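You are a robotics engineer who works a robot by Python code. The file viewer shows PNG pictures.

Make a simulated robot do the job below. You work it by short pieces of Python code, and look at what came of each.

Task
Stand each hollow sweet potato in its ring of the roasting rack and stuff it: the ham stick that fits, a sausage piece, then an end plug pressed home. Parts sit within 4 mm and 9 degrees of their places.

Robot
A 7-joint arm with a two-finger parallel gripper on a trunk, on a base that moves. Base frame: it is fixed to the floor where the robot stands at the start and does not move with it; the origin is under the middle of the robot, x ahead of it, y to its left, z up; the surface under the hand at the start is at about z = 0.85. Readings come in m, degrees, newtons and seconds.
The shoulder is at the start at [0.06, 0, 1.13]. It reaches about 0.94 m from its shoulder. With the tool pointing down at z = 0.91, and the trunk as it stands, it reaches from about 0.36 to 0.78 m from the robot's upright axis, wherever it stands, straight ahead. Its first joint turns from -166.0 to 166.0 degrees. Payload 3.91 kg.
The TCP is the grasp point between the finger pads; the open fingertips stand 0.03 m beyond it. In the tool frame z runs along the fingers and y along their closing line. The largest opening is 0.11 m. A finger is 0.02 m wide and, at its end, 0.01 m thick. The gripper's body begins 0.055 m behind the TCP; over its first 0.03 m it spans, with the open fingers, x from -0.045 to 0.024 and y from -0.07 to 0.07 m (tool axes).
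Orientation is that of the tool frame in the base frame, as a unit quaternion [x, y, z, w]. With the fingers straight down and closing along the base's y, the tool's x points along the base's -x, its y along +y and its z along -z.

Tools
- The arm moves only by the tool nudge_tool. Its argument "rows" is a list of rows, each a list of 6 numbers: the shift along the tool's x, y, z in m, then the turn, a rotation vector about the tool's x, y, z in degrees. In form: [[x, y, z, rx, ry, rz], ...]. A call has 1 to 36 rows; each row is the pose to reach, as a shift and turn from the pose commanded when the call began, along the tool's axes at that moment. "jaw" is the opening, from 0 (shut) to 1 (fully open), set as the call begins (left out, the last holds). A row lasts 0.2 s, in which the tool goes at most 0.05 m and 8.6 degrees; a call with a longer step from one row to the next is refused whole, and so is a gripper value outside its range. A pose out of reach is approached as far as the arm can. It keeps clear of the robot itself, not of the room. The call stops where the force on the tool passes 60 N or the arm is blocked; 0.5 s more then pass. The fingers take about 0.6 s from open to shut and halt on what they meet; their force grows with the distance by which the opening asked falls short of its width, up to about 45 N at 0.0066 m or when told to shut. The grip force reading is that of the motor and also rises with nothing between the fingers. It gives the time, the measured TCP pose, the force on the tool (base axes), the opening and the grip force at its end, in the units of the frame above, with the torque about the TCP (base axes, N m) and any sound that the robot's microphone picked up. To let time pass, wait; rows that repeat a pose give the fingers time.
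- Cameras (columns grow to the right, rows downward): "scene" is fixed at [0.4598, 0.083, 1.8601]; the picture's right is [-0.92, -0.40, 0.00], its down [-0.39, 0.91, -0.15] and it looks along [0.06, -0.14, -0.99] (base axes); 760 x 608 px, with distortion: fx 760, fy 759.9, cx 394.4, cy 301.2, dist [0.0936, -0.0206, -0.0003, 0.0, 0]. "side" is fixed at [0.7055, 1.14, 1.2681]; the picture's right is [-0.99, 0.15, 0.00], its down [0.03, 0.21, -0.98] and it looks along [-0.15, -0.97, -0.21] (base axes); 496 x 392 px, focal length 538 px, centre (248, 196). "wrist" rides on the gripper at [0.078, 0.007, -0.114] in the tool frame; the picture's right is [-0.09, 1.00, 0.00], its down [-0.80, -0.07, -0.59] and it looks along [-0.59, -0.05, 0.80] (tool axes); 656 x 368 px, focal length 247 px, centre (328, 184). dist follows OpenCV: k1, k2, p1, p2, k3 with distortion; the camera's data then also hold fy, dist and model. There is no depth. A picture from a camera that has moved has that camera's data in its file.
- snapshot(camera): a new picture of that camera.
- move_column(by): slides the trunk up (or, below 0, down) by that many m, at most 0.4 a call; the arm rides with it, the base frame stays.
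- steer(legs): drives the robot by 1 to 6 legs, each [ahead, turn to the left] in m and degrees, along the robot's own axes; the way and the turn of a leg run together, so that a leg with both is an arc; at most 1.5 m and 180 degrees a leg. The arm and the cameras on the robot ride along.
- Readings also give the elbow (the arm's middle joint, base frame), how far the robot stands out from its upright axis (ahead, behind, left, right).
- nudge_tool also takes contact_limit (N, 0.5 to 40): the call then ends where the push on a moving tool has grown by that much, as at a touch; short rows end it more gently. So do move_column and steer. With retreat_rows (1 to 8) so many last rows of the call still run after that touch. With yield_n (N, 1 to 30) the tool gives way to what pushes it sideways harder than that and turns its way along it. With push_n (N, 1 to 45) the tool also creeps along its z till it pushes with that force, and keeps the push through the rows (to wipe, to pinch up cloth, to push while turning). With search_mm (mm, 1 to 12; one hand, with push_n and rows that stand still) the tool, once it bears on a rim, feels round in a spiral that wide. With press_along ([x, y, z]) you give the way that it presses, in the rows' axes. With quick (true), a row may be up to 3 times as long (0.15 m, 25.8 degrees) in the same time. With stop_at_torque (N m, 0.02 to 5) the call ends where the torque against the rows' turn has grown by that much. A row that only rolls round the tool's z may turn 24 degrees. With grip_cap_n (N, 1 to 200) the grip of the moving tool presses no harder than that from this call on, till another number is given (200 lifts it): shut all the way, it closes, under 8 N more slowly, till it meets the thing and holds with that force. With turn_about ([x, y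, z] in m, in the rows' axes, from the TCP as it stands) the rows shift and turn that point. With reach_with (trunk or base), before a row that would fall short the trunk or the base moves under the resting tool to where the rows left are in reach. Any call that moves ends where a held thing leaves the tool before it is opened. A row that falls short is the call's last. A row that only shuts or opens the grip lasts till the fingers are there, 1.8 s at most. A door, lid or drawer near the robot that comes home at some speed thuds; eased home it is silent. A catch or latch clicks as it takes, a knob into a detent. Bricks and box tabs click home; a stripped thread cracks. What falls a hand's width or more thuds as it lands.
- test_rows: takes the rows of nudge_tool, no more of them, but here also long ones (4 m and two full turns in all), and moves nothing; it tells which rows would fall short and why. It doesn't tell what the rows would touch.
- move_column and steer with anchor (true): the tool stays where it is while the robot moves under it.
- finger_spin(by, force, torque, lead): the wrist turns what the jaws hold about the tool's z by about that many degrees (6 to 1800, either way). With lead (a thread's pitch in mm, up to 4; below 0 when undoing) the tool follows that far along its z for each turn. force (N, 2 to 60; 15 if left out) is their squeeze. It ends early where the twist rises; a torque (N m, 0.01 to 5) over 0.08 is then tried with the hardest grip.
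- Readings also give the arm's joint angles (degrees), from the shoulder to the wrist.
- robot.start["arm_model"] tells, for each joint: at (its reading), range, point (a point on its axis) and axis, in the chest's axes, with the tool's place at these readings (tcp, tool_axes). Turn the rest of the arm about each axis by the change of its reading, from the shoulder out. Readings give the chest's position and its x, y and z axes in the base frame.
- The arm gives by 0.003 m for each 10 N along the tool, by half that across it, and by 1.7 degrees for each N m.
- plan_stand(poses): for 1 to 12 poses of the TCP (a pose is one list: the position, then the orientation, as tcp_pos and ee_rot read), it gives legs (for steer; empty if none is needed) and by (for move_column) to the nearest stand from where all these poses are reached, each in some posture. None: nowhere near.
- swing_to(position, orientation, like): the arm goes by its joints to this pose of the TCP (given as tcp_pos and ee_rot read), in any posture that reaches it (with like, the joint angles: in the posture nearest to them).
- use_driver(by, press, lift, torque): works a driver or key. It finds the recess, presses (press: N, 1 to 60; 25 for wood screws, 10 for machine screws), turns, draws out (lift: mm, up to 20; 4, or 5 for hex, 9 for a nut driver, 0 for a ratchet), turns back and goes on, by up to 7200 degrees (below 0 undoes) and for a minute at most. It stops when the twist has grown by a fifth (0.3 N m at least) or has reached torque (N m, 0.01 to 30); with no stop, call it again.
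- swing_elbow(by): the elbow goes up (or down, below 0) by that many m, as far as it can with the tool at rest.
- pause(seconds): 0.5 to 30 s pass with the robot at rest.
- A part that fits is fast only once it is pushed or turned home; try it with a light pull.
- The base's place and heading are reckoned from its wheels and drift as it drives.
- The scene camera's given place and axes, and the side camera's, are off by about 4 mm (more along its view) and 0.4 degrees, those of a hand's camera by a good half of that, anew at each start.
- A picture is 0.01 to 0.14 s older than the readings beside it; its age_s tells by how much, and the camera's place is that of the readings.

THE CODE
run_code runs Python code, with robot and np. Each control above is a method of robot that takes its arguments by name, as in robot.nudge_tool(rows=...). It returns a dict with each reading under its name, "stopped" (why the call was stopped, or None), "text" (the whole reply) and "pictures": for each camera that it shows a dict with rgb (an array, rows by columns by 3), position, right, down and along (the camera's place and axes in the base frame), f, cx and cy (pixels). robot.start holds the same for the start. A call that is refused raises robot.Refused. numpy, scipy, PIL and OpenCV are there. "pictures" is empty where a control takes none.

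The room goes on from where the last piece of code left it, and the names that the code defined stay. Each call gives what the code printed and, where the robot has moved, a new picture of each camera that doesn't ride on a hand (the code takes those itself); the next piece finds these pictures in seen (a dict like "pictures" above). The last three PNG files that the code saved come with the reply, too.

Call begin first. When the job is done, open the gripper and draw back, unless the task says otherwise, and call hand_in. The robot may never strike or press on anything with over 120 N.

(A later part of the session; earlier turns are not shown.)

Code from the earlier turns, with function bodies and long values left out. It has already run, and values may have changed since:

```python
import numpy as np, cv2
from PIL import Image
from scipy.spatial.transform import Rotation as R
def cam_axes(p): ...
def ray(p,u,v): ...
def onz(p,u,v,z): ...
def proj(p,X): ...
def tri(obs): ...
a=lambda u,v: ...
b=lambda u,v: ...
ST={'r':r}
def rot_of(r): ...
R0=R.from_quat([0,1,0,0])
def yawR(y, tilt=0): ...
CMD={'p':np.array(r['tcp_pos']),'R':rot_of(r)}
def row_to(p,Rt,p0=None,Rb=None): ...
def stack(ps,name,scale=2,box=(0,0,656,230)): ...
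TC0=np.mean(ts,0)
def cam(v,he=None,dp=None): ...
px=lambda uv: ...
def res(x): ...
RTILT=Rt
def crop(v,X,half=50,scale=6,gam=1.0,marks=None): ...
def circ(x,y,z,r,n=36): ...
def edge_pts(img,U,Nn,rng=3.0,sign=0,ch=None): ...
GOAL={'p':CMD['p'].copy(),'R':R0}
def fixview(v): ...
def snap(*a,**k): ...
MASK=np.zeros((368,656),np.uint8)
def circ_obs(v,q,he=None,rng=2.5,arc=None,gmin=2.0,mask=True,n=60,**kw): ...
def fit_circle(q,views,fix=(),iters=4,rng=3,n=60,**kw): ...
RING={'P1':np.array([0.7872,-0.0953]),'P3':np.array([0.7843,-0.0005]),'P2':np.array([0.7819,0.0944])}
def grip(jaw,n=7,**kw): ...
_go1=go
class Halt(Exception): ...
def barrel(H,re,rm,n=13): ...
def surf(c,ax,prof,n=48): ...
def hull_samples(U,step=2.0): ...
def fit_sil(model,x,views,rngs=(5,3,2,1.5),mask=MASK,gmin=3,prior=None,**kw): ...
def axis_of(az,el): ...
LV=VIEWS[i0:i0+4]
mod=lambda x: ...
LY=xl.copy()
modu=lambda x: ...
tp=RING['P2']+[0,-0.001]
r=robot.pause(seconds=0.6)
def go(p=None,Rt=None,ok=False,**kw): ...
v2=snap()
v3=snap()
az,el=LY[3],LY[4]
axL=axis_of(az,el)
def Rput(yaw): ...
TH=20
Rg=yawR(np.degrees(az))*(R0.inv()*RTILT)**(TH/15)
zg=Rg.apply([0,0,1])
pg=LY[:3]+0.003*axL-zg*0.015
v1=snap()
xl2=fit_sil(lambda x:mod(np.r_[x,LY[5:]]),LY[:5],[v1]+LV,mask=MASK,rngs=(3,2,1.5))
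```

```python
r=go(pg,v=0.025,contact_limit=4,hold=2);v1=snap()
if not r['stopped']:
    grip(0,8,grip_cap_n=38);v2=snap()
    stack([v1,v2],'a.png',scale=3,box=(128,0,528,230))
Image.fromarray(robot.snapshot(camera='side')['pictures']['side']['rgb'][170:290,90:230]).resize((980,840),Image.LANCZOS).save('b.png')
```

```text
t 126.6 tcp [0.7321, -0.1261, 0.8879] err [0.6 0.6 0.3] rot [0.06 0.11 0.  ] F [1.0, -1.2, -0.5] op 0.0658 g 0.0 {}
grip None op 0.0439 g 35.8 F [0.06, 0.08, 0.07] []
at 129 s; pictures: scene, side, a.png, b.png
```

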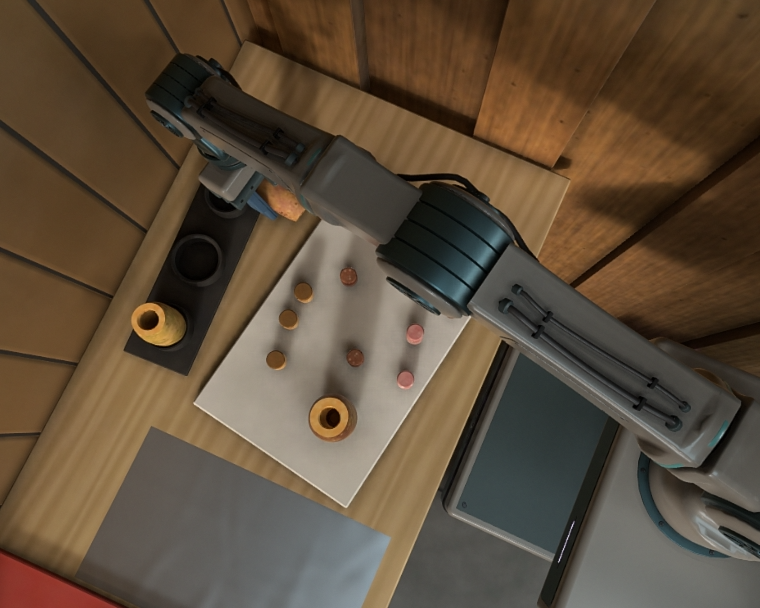

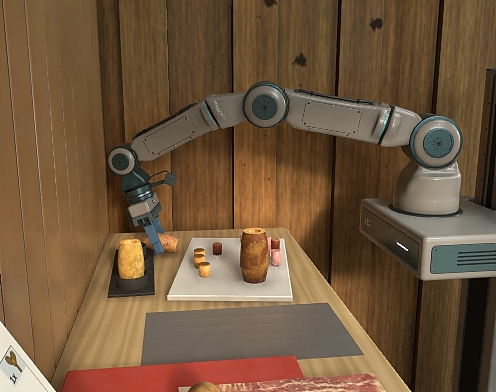

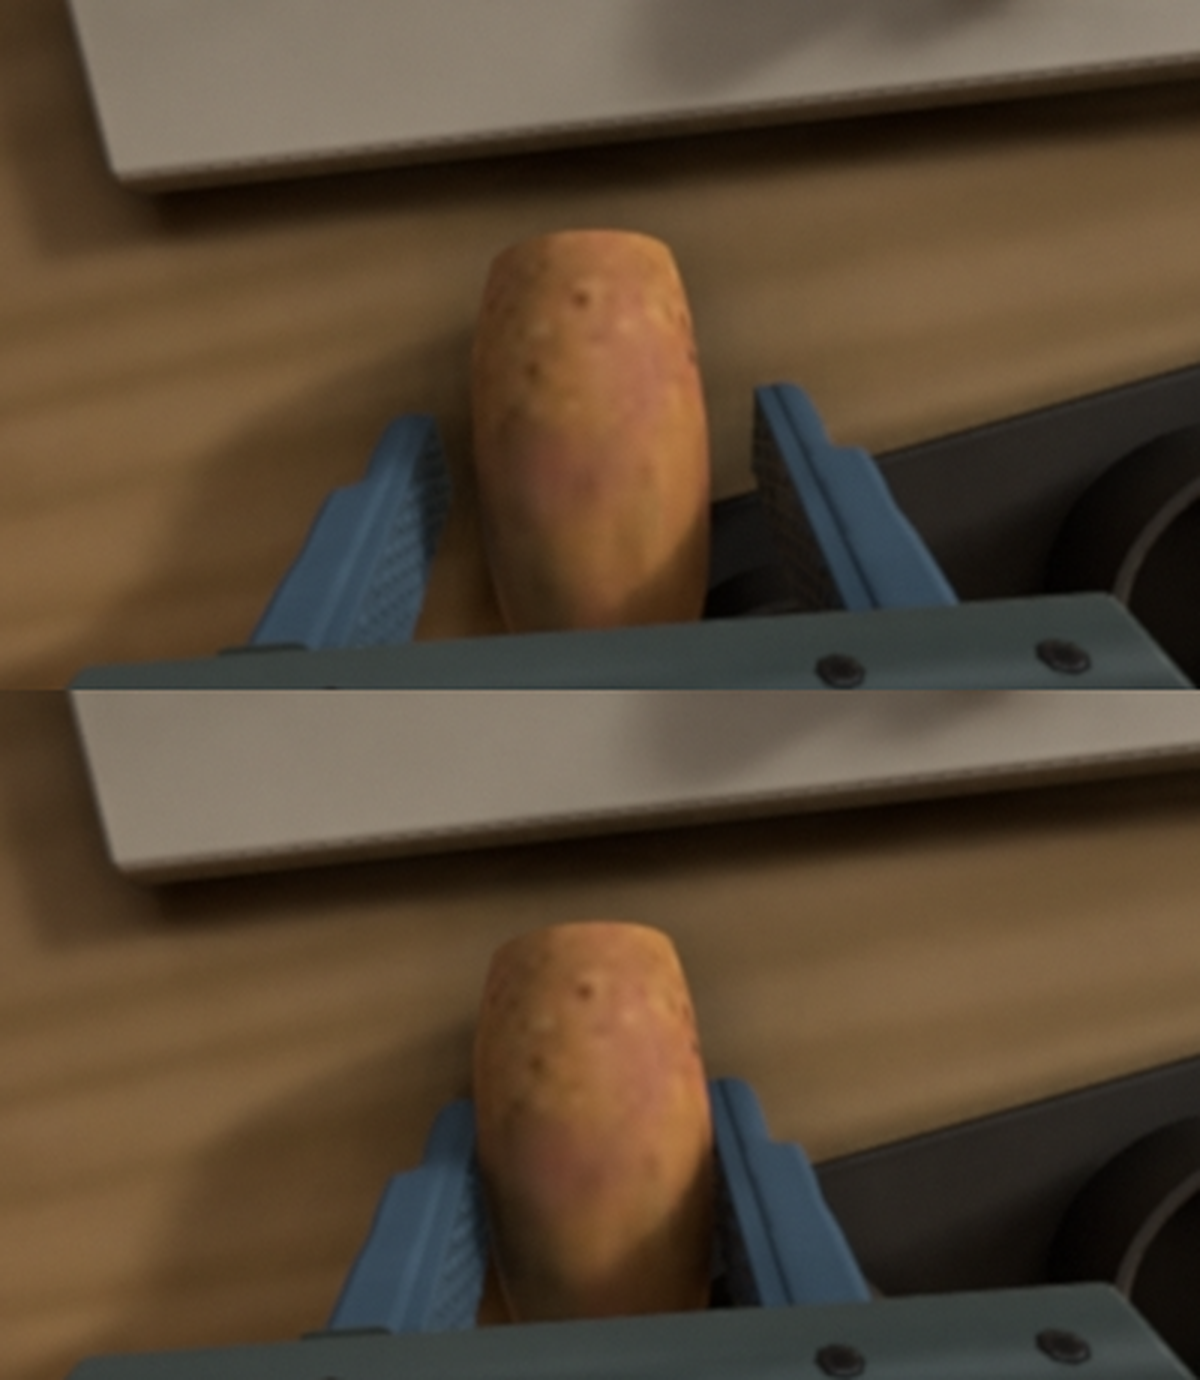

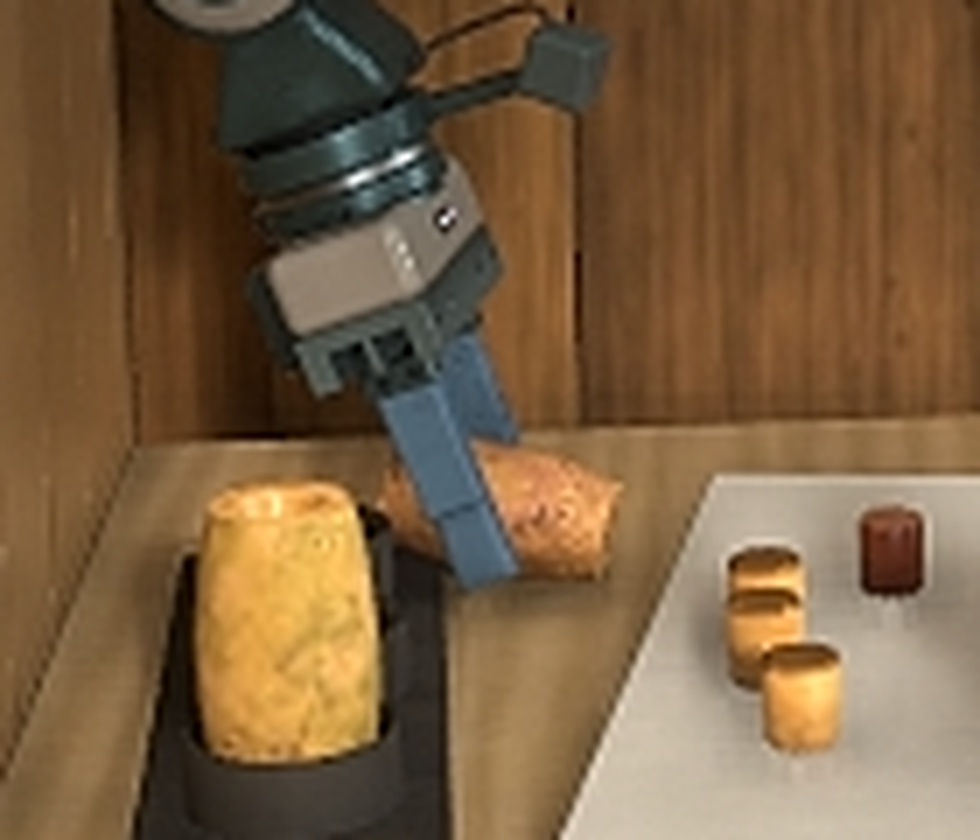

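```python
cT=Rg.inv().apply(LY[:3]-pg);cT[1]=0;aT=Rg.inv().apply(axL)   # potato centre and axis in the tool frame
Rp=Rput(15)*Rg
def at(c,Rt): return np.array(c)-Rt.apply(cT)
go(at(LY[:3]+[-0.004,0,0.015],Rg),v=0.02)
go(at([0.70,-0.125,0.915],Rg),v=0.04)
Rmid=Rg*R.from_rotvec(0.5*(Rg.inv()*Rp).as_rotvec())
go(at([0.70,-0.12,0.925],Rmid),Rmid,w=12,hold=2);v1=snap();print(ST['r']['joint angles'],ST['r']['elbow'])
Image.fromarray(robot.snapshot(camera='side')['pictures']['side']['rgb'][150:290,90:290]).resize((1200,840),Image.LANCZOS).save('b.png')
stack([v1],'a.png',scale=3,box=(128,0,528,230))
```

```text
t 130.6 tcp [0.7277, -0.1274, 0.9036] err [ 0.2 -0.7  1. ] rot [0.06 0.11 0.  ] F [-1.2, -1.2, -1.2] op 0.0439 g 35.6 {}
t 132.5 tcp [0.7083, -0.1267, 0.9289] err [ 0.3 -0.3 -0.7] rot [0.06 0.11 0.  ] F [1.1, -0.7, 0.3] op 0.0439 g 36.0 {}
t 137.0 tcp [0.6954, -0.1207, 0.9415] err [-1.5  0.7  0.1] rot [-0.09 -0.03 -0.18] F [0.3, -0.4, -1.3] op 0.0439 g 35.7 {}
[22.2, 42.9, 9.6, 99.2, 10.2, 20.9, -26.5] [0.3813, -0.1006, 1.3852]
at 137 s; pictures: scene, side, b.png, a.png
```

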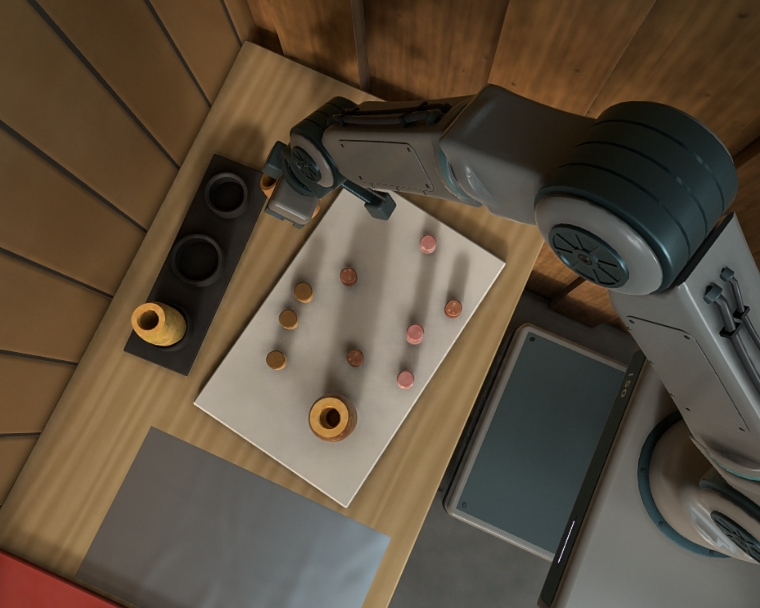

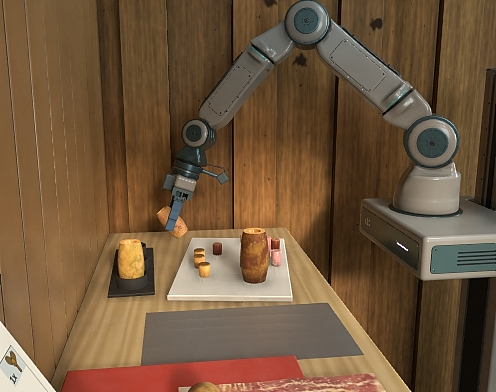

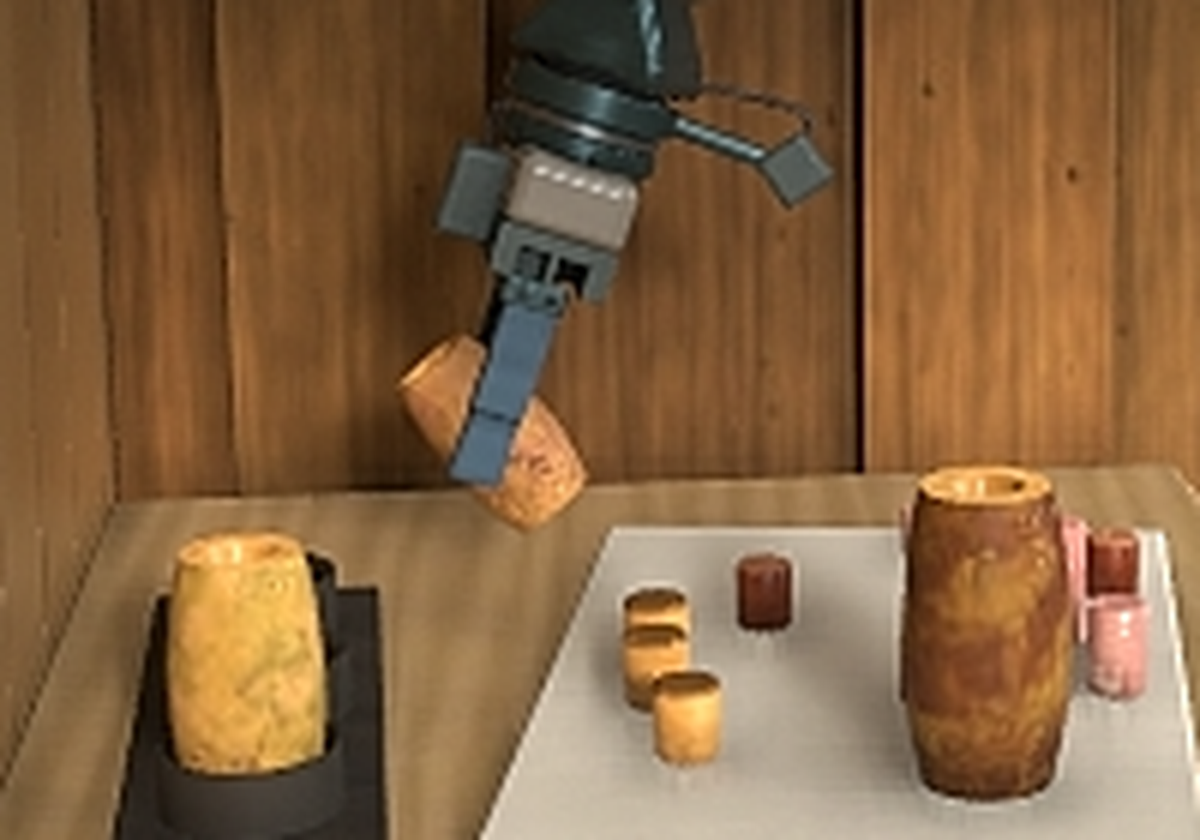

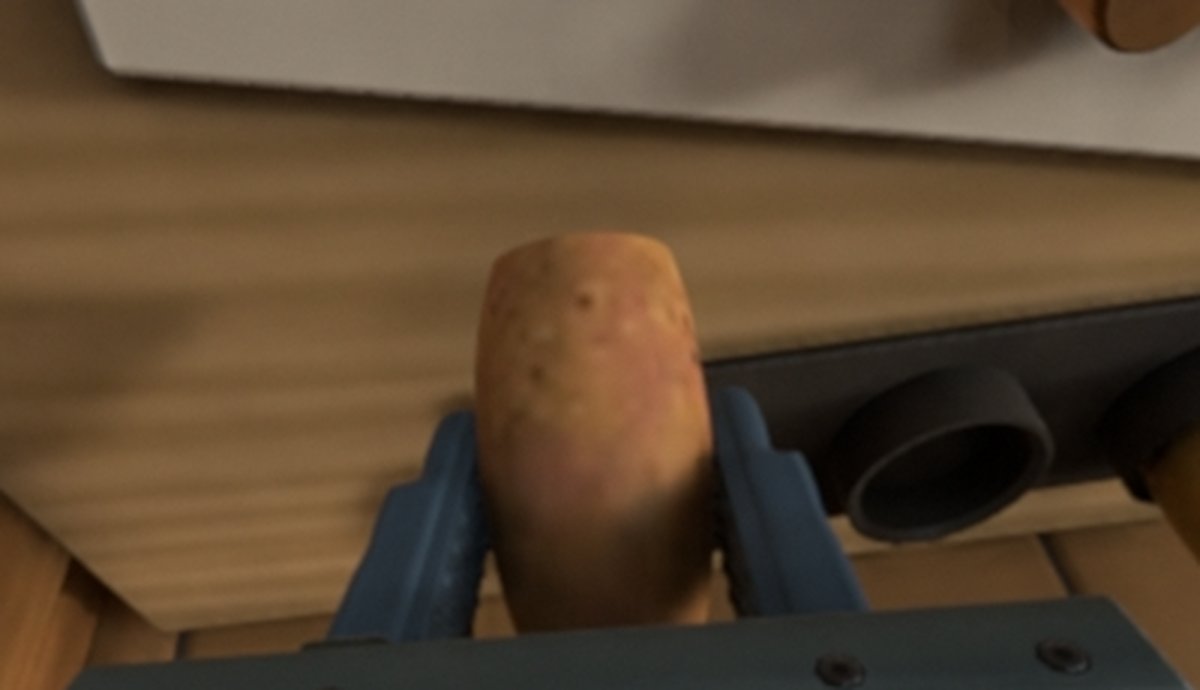

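```python
R75=Rg*R.from_rotvec(0.75*(Rg.inv()*Rp).as_rotvec())
go(at([0.71,-0.115,0.93],R75),R75,w=10,hold=2);print(ST['r']['joint angles'],ST['r']['elbow'],ST['r']['stands out'])
if ST['r']['elbow'][1]>-0.18:
    go(at([0.72,-0.11,0.935],Rp),Rp,w=10,hold=2);print(ST['r']['joint angles'],ST['r']['elbow'],ST['r']['stands out'])
v1=snap()
Image.fromarray(robot.snapshot(camera='side')['pictures']['side']['rgb'][150:290,90:290]).resize((1200,840),Image.LANCZOS).save('b.png')
stack([v1],'a.png',scale=3,box=(128,0,528,230))
```

```text
t 140.1 tcp [0.7024, -0.1166, 0.9438] err [ 0.8  0.6 -0.5] rot [-0.16  0.03 -0.22] F [-0.6, 0.3, -1.3] op 0.0439 g 36.0 {}
[44.6, 47.5, 34.8, 109.9, 6.3, -4.9, -41.1] [0.3423, -0.1954, 1.3655] [0.678, 0.25, 0.258, 0.27]
at 140 s; pictures: scene, side, b.png, a.png
```

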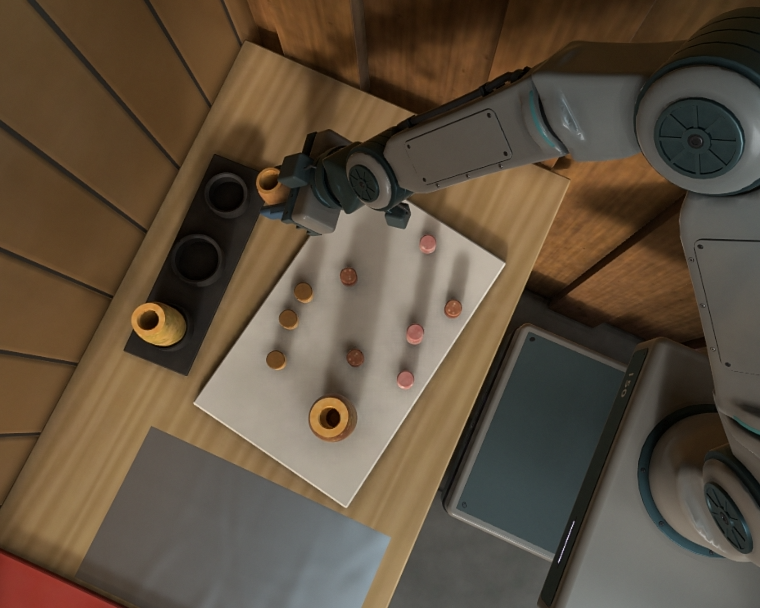

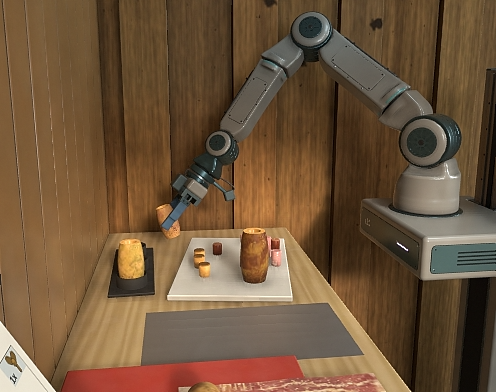

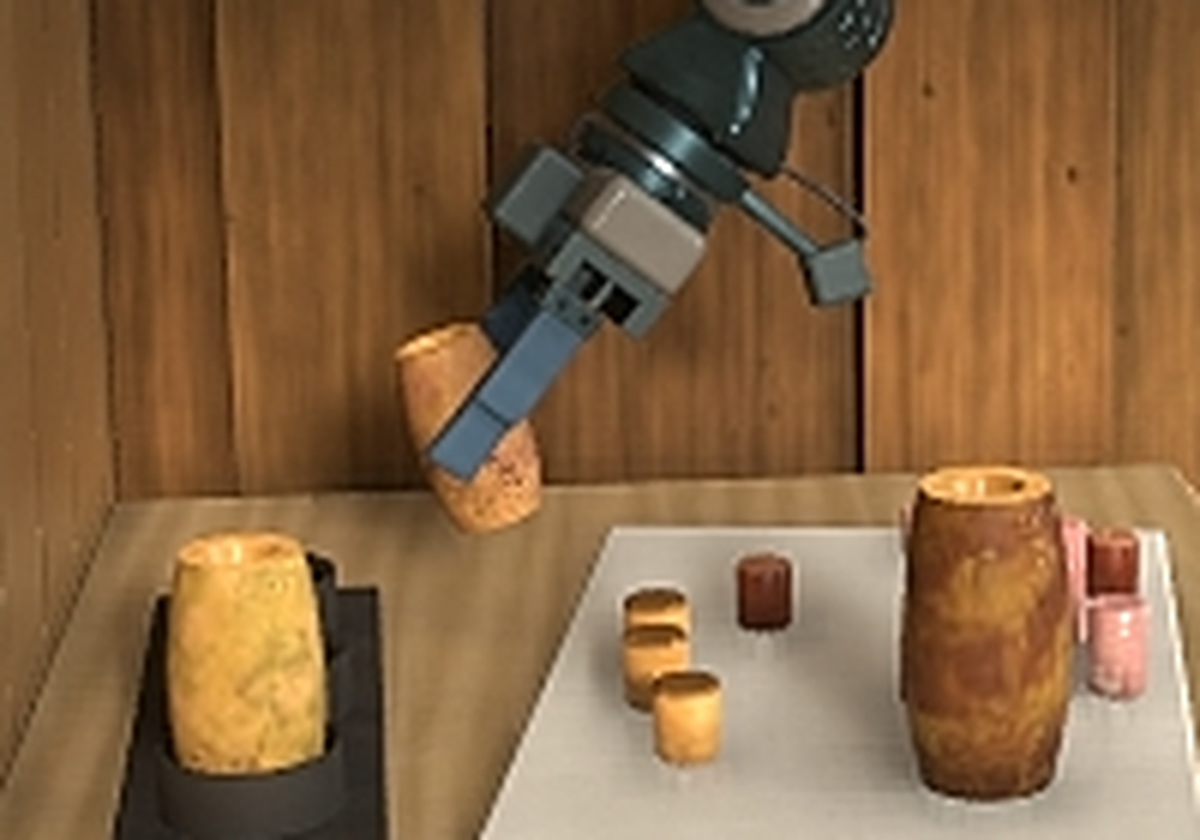

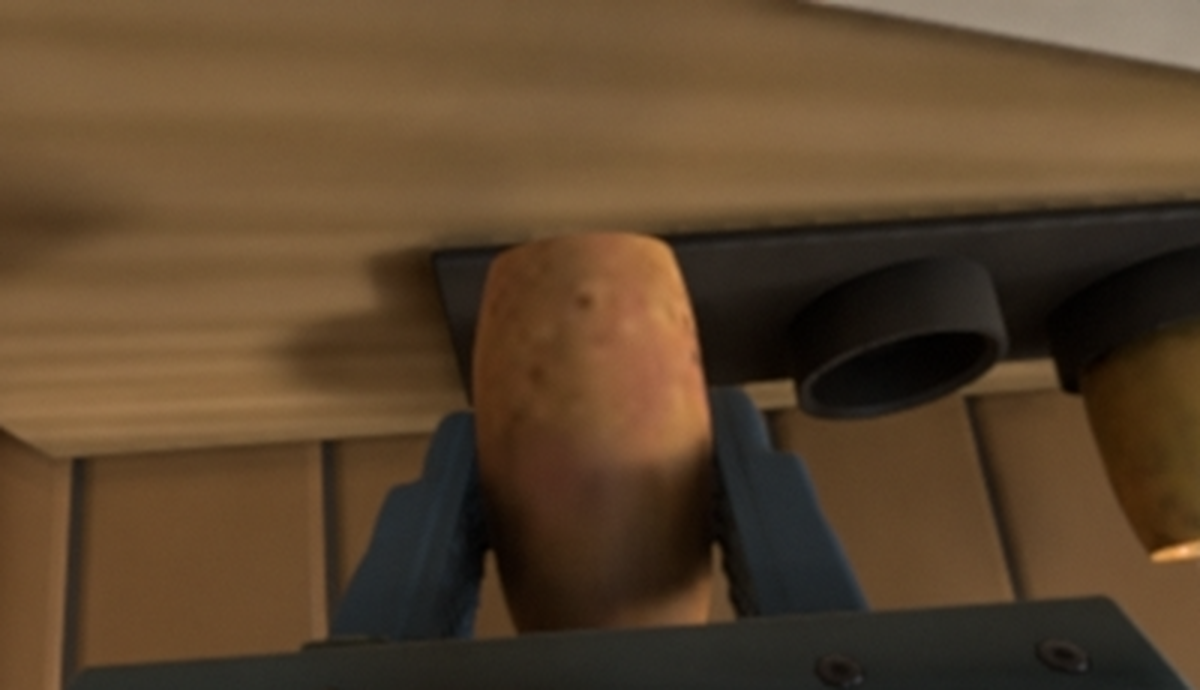

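```python
def info(): r=ST['r'];print('  j',r['joint angles'],'elbow',r['elbow'],'out',r['stands out'])
z75=R75.apply([0,0,1]);azz=np.degrees(np.arctan2(z75[1],z75[0]));print(azz,np.degrees(np.arccos(-z75[2])))
Ra=R.from_euler('z',-4,degrees=True)*R75
go(at([0.715,-0.11,0.93],Ra),Ra,w=6,v=0.03,hold=2);info()
if ST['r']['stands out'][3]<0.268:
    Ra=R.from_euler('z',-8,degrees=True)*R75
    go(at([0.72,-0.105,0.932],Ra),Ra,w=6,v=0.03,hold=2);info()
```

```text
13.152605802041457 40.10077513704801
t 141.9 tcp [0.7063, -0.1114, 0.9449] err [-0.2  0.2  0.6] rot [ 0.01 -0.14  0.29] F [0.5, 0.7, -0.1] op 0.0439 g 35.8 {}
  j [40.6, 46.2, 31.7, 110.0, 9.6, -6.8, -38.7] elbow [0.3507, -0.1795, 1.3708] out [0.681, 0.25, 0.258, 0.258]
t 143.6 tcp [0.7117, -0.1065, 0.9455] err [ 0.3 -0.5 -0.8] rot [0.07 0.07 0.05] F [0.7, -0.1, -1.1] op 0.0439 g 36.1 {}
  j [35.9, 44.8, 27.8, 110.0, 13.9, -8.7, -36.2] elbow [0.3585, -0.1569, 1.3782] out [0.685, 0.25, 0.258, 0.258]
at 144 s; pictures: scene, side
```

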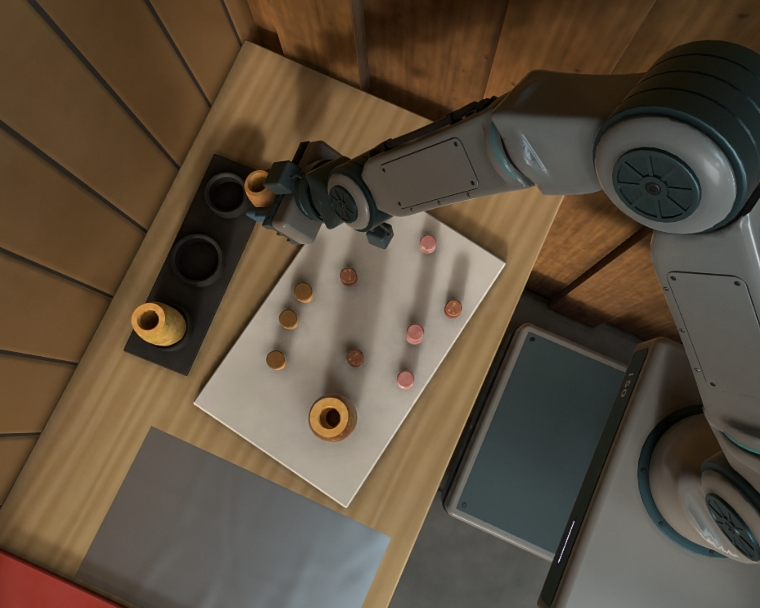

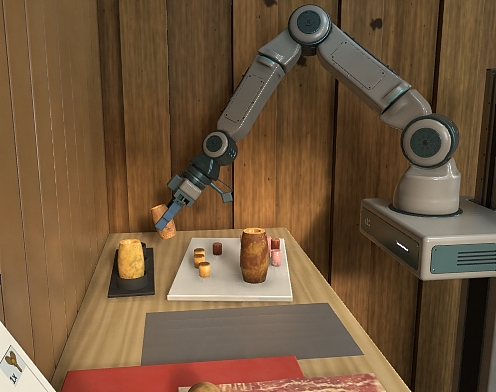

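```python
Rp=Rput(6)*Rg;Rs_=GOAL['R'];c0=np.array([0.72,-0.105,0.932]);c1=np.array([0.765,-0.0975,0.937])
for t in (0.25,0.5,0.75,1.0):
    Ra=Rs_*R.from_rotvec(t*(Rs_.inv()*Rp).as_rotvec())
    go(at(c0+(c1-c0)*t,Ra),Ra,w=7,v=0.03);info()
    if ST['r']['elbow'][1]<-0.195: raise Halt('elbow')
go(at([*RING['P1'],0.93],Rp),v=0.03,hold=2);info()
v1=snap()
Image.fromarray(robot.snapshot(camera='side')['pictures']['side']['rgb'][160:290,90:260]).resize((1190,910),Image.LANCZOS).save('b.png')
stack([v1],'a.png',scale=3,box=(128,0,528,230))
```

```text
t 145.3 tcp [0.7216, -0.1041, 0.9461] err [ 0.1  0.1 -0.6] rot [ 0.12 -0.02 -0.01] F [0.1, -0.2, -0.8] op 0.0439 g 36.1 {}
  j [39.6, 47.7, 32.6, 110.5, 9.6, -14.7, -36.6] elbow [0.3605, -0.1773, 1.363] out [0.697, 0.25, 0.258, 0.258]
t 146.7 tcp [0.7312, -0.1014, 0.9473] err [-0.4  1.   0.2] rot [-0.13  0.06 -0.21] F [0.4, -0.2, -1.6] op 0.0439 g 36.0 {}
  j [42.9, 51.0, 37.2, 110.8, 7.3, -20.5, -39.8] elbow [0.3631, -0.1994, 1.3452] out [0.708, 0.25, 0.258, 0.275]
Traceback (most recent call last):
  File "code28", line 6, in <module>
    if ST['r']['elbow'][1]<-0.195: raise Halt('elbow')
                                   ^^^^^^^^^^^^^^^^^^^
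Halt: elbow
at 147 s; pictures: scene, side
```

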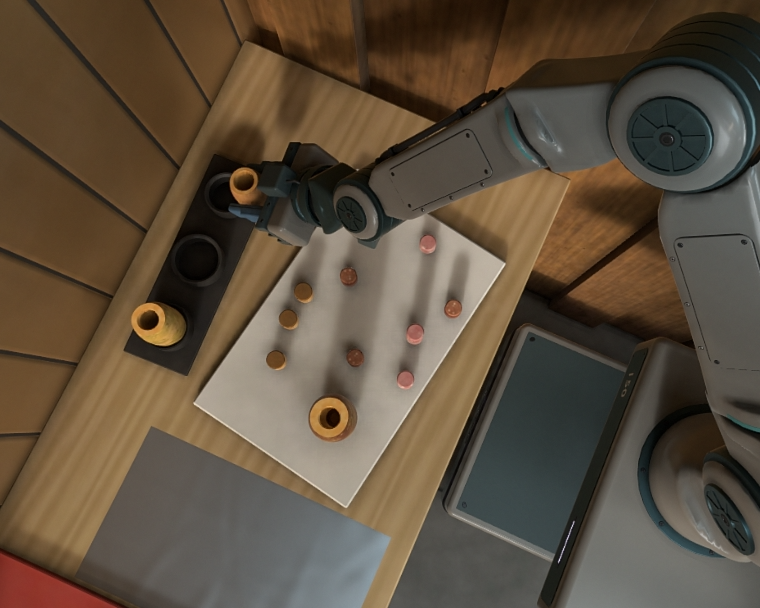

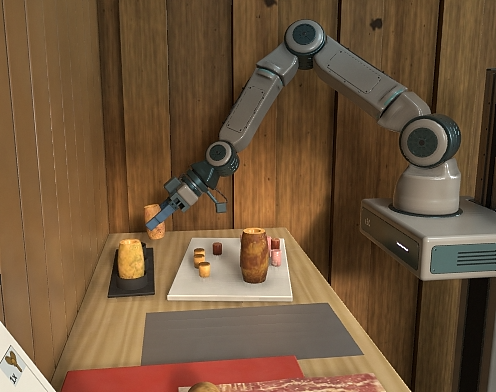

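```python
r=robot.swing_elbow(by=0.035);ST['r']=r;print(r['text']);print((np.array(r['tcp_pos'])-CMD['p'])*1000,(rot_of(r)*CMD['R'].inv()).as_rotvec(degrees=True))
```

```text
clock: 148.0
tcp_pos: [0.7314, -0.1011, 0.9474]
ee_rot: [-0.022, 0.907, 0.028, 0.421]
ft_force: [0.2, 0.4, -0.3]
moment: [0.01, -0.01, 0.01]
opening: 0.0439
grip_force: 35.8
joint angles: [23.1, 44.3, 11.3, 110.8, -25.8, -23.4, 7.1]
elbow: [0.3856, -0.1084, 1.3754]
trunk travel left (down, up): [-0.575, 0.035]
robot x, y, heading: [0.0557, -0.0006, -0.1]
stands out: [0.708, 0.25, 0.258, 0.258]
chest position: [0.0536, -0.0001, 1.13]
chest axes: [[1.0, -0.0001, -0.0002], [0.0001, 1.0, -0.0003], [0.0002, 0.0003, 1.0]]
[-0.1401  1.1606  0.2702] [-0.0739  0.058  -0.0571]
at 148 s; pictures: scene, side
```

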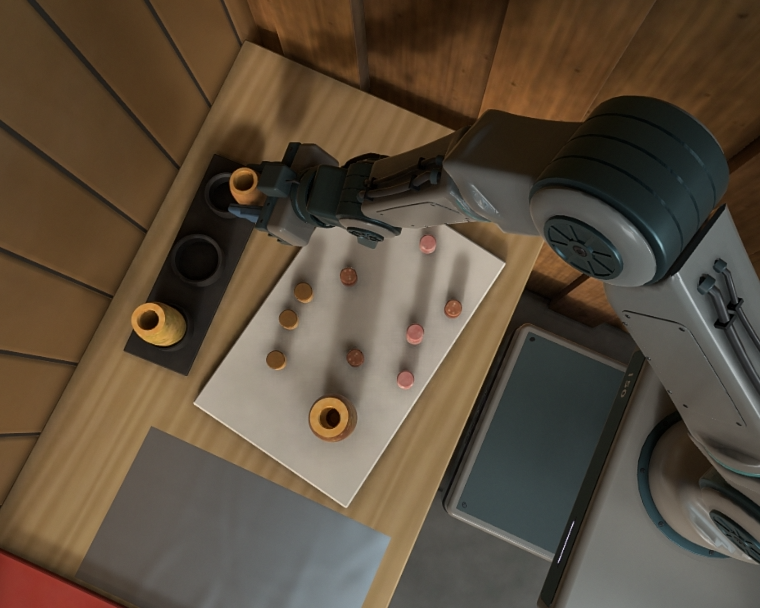

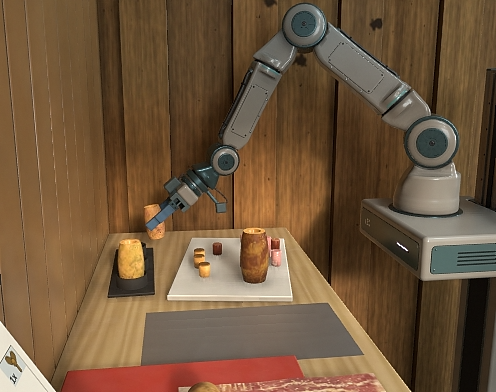

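```python
def elbow_ok():
    info()
    if ST['r']['elbow'][1]<-0.16:
        ST['r']=robot.swing_elbow(by=0.035);info()
for t in (0.75,1.0):
    Ra=Rs_*R.from_rotvec(t*(Rs_.inv()*Rp).as_rotvec())
    go(at(c0+(c1-c0)*t,Ra),Ra,w=7,v=0.03);elbow_ok()
go(at([*RING['P1'],0.93],Rp),v=0.03,hold=2);elbow_ok()
v1=snap()
Image.fromarray(robot.snapshot(camera='side')['pictures']['side']['rgb'][160:290,90:260]).resize((1190,910),Image.LANCZOS).save('b.png')
stack([v1],'a.png',scale=3,box=(128,0,528,230))
```

```text
t 149.5 tcp [0.7416, -0.1009, 0.9474] err [-0.2 -0.3  0. ] rot [-0.26  0.08 -0.11] F [-0.3, 0.1, -0.6] op 0.0439 g 35.3 {}
  j [22.3, 45.9, 10.3, 110.5, -24.6, -29.8, 4.6] elbow [0.393, -0.1077, 1.3639] out [0.719, 0.25, 0.258, 0.258]
t 151.1 tcp [0.7507, -0.099, 0.9459] err [-1.4 -0.1 -1.7] rot [-0.06  0.38  0.05] F [0.3, 0.1, -0.5] op 0.0439 g 35.4 {}
  j [22.5, 48.0, 10.3, 109.6, -25.3, -35.4, 3.1] elbow [0.4031, -0.1091, 1.3573] out [0.732, 0.25, 0.258, 0.258]
t 152.8 tcp [0.773, -0.0966, 0.94] err [-1.3  0.1 -0.6] rot [-0.06  0.38  0.05] F [0.0, 0.0, -0.5] op 0.0439 g 36.1 {}
  j [21.5, 50.5, 10.5, 105.0, -25.2, -33.3, 3.4] elbow [0.4083, -0.1105, 1.3422] out [0.754, 0.25, 0.258, 0.258]
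at 153 s; pictures: scene, side, b.png, a.png
```

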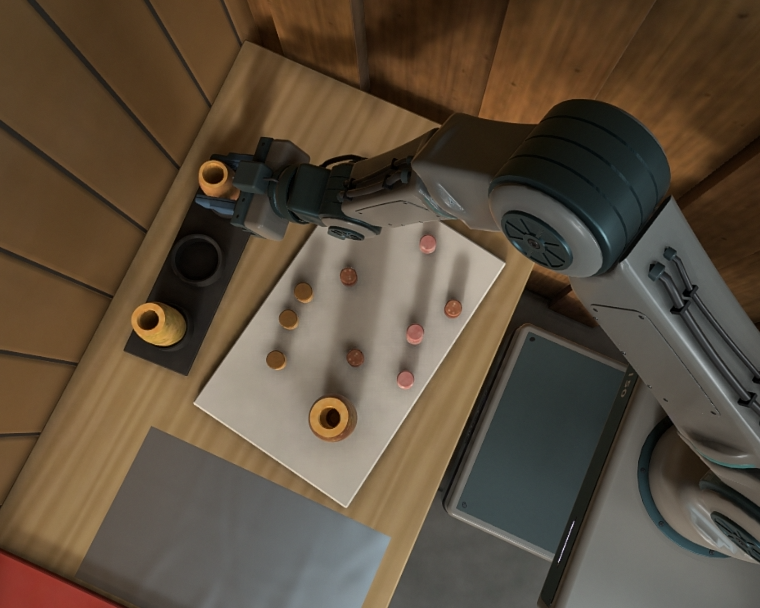

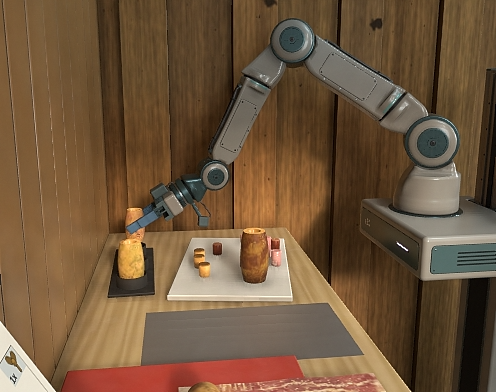

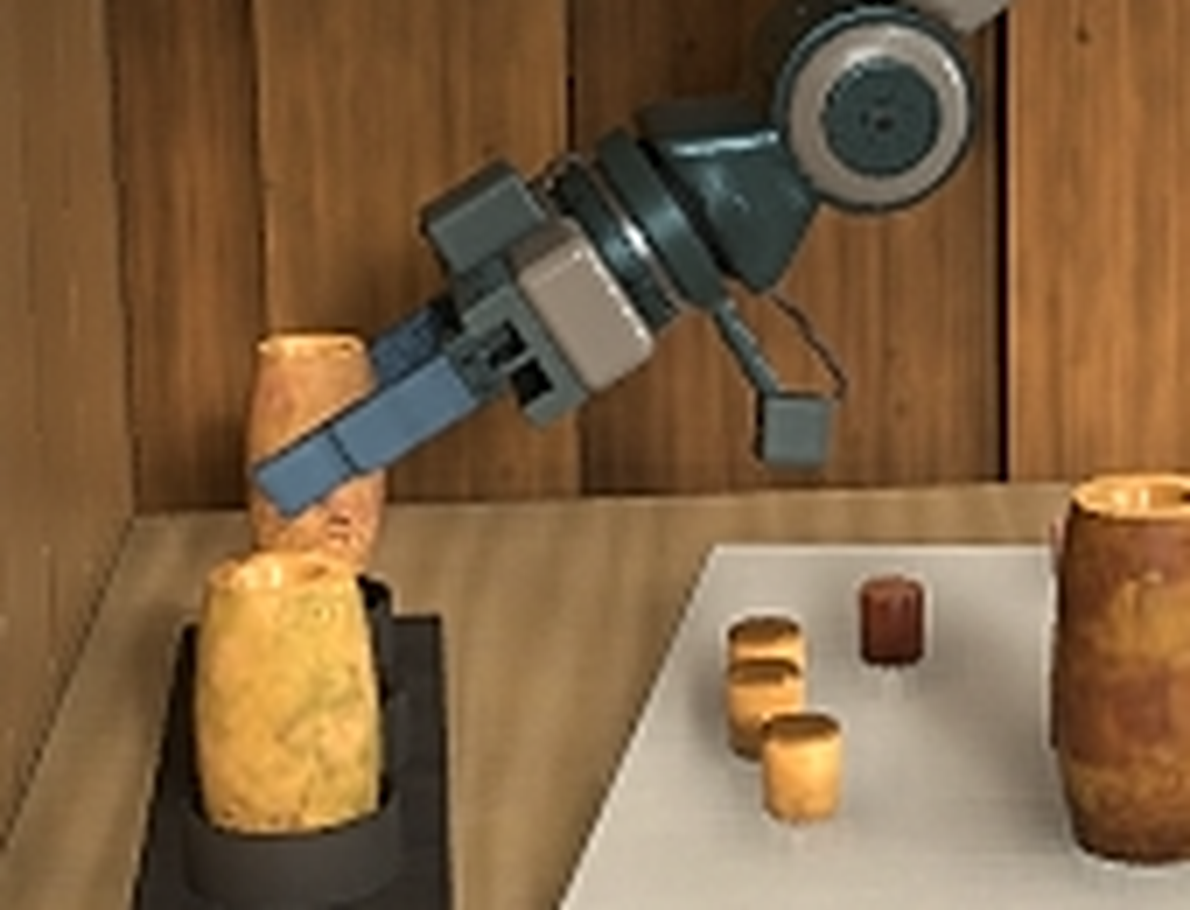

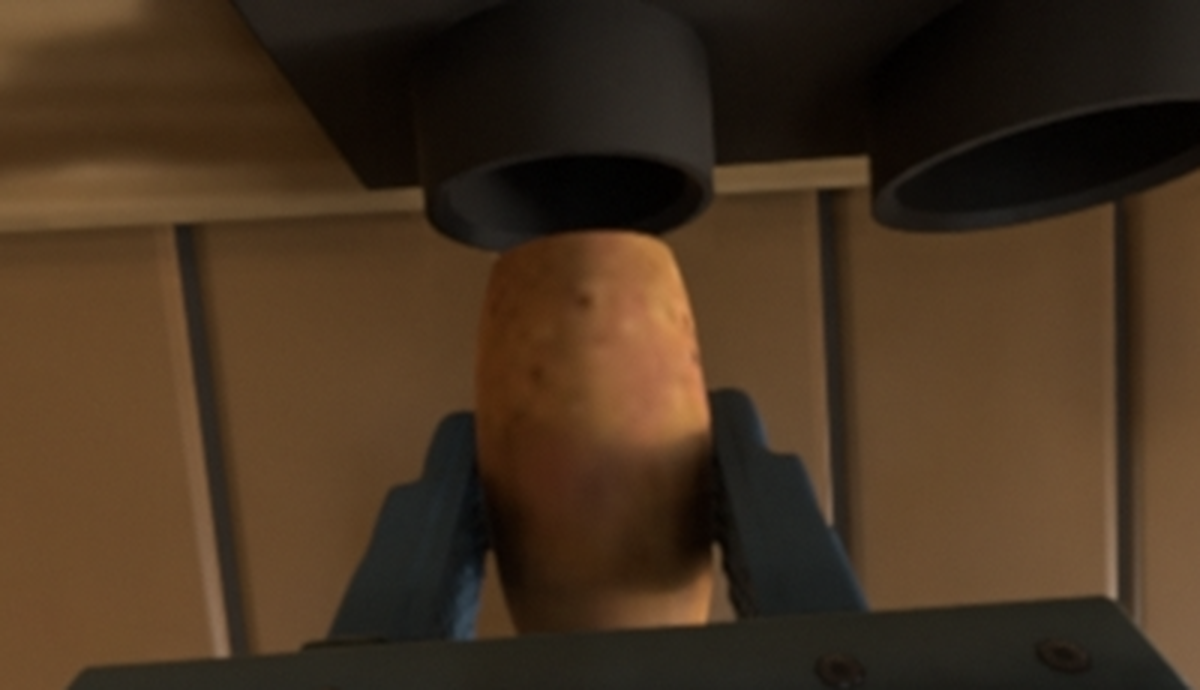

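```python
CMD['p']=CMD['p']+np.array([-0.0005,0,-0.0003])
go(at([*RING['P1'],0.920],Rp),v=0.015,hold=2,contact_limit=4);v1=snap()
cW=v1['cmd_p']+v1['cmd_R'].apply(cT);aW=v1['cmd_R'].apply(aT);print(cW,aW)
c=cam(v1);W=surf(cW,aW,barrel(*LY[5:8]))
im=crop(v1,[*RING['P1'],0.89],half=80,scale=7,gam=0.6,marks=[(circ(*RING['P1'],0.879,0.028),(255,0,0)),(circ(*RING['P1'],0.855,0.028),(255,0,0)),(W[:48],(0,255,0)),(W[6*48:7*48],(0,255,0))])
Image.fromarray(im).save('a.png')
```

```text
t 154.2 tcp [0.7747, -0.0975, 0.9311] err [ 0.4 -0.8  0.5] rot [-0.06  0.38  0.05] F [0.4, 1.0, -2.4] op 0.0439 g 35.6 {}
[ 0.7872 -0.0954  0.92  ] [0.0065 0.0004 1.    ]
at 154 s; pictures: scene, side, a.png
```

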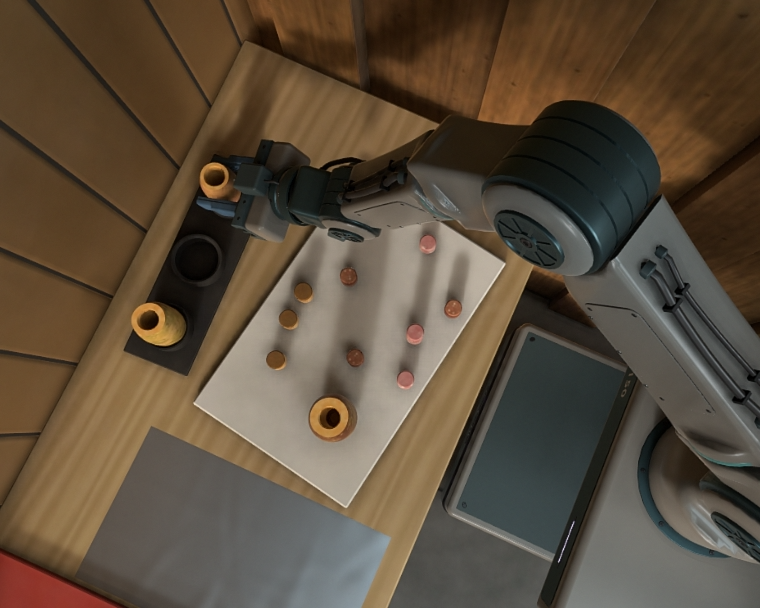

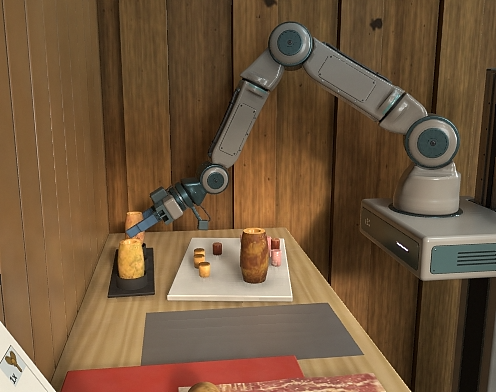

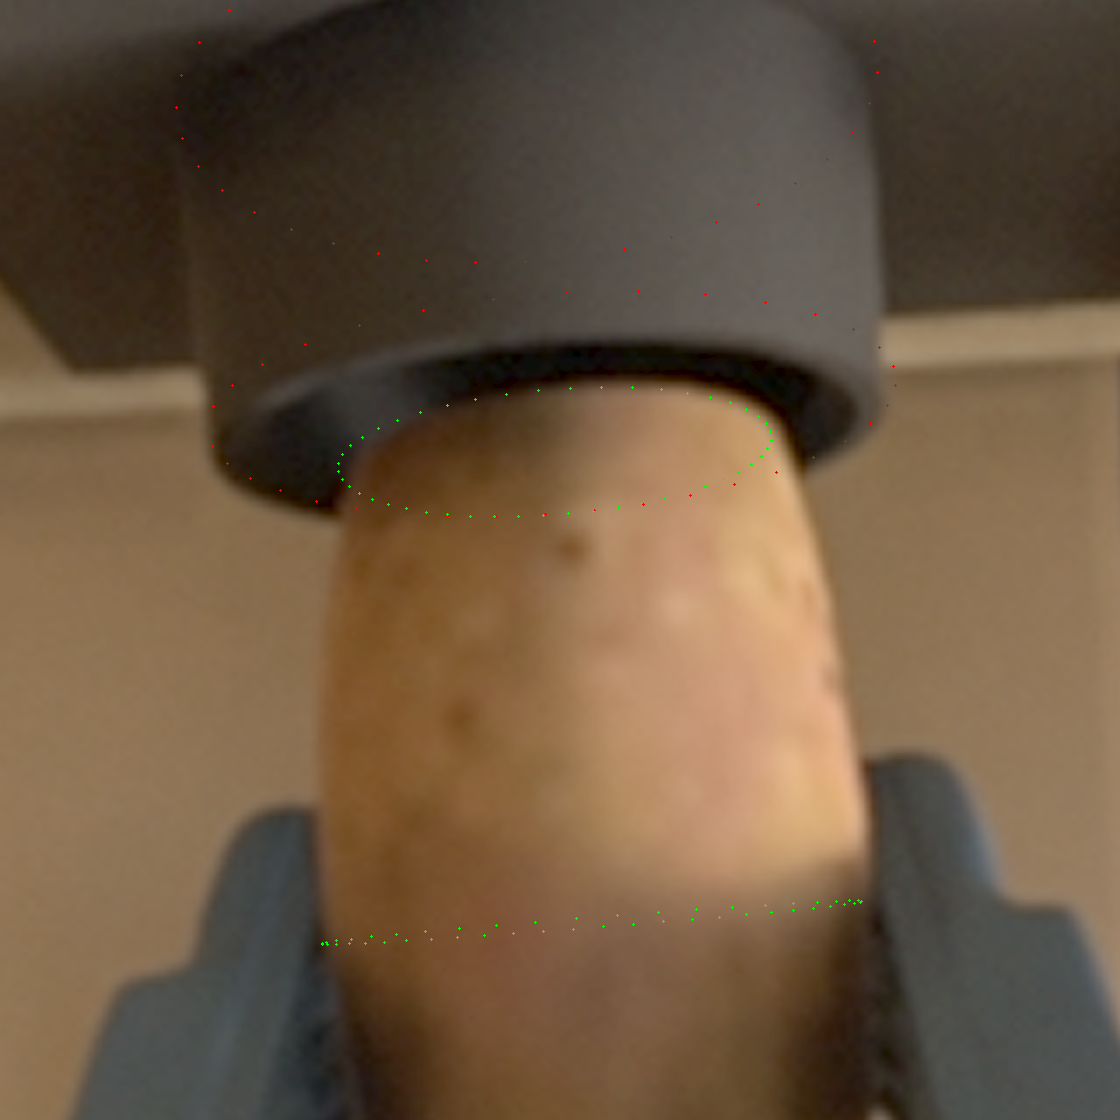

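```python
r=go(at([*RING['P1'],0.903],Rp),v=0.012,contact_limit=4);elbow_ok()
if not r['stopped']: r=go(at([*RING['P1'],0.889],Rp),v=0.005,contact_limit=4)
print('centre',CMD['p']+Rp.apply(cT));r=robot.pause(seconds=0.6);print(r.get('mean force'),r['moment'])
v1=snap();stack([v1],'a.png',scale=3,box=(128,0,528,230))
Image.fromarray(robot.snapshot(camera='side')['pictures']['side']['rgb'][160:290,90:260]).resize((1190,910),Image.LANCZOS).save('b.png')
```

```text
t 156.2 tcp [0.7765, -0.0967, 0.9135] err [ 2.2 -0.  -0.1] rot [-0.06  0.38  0.05] F [-0.4, 0.4, -0.9] op 0.0439 g 36.0 {}
  j [20.9, 53.9, 9.7, 103.6, -24.5, -35.4, 2.4] elbow [0.4244, -0.1144, 1.3242] out [0.755, 0.25, 0.258, 0.258]
STOP/FORCE: stopped in row 9: the force on the tool changed by as much as was asked; the commanded pose now lies on the row's line, as far along as the tool got
t 158.6 tcp [0.7764, -0.0976, 0.9069] err [ 2.1 -0.9  7.3] rot [-0.04 -0.09  0.06] F [2.5, 0.8, -1.4] op 0.0439 g 36.6 {}
centre [ 0.7873 -0.0953  0.8964]
[2.28, -0.43, -0.67] [0.01, -0.1, 0.0]
at 159 s; pictures: scene, side, a.png, b.png
```

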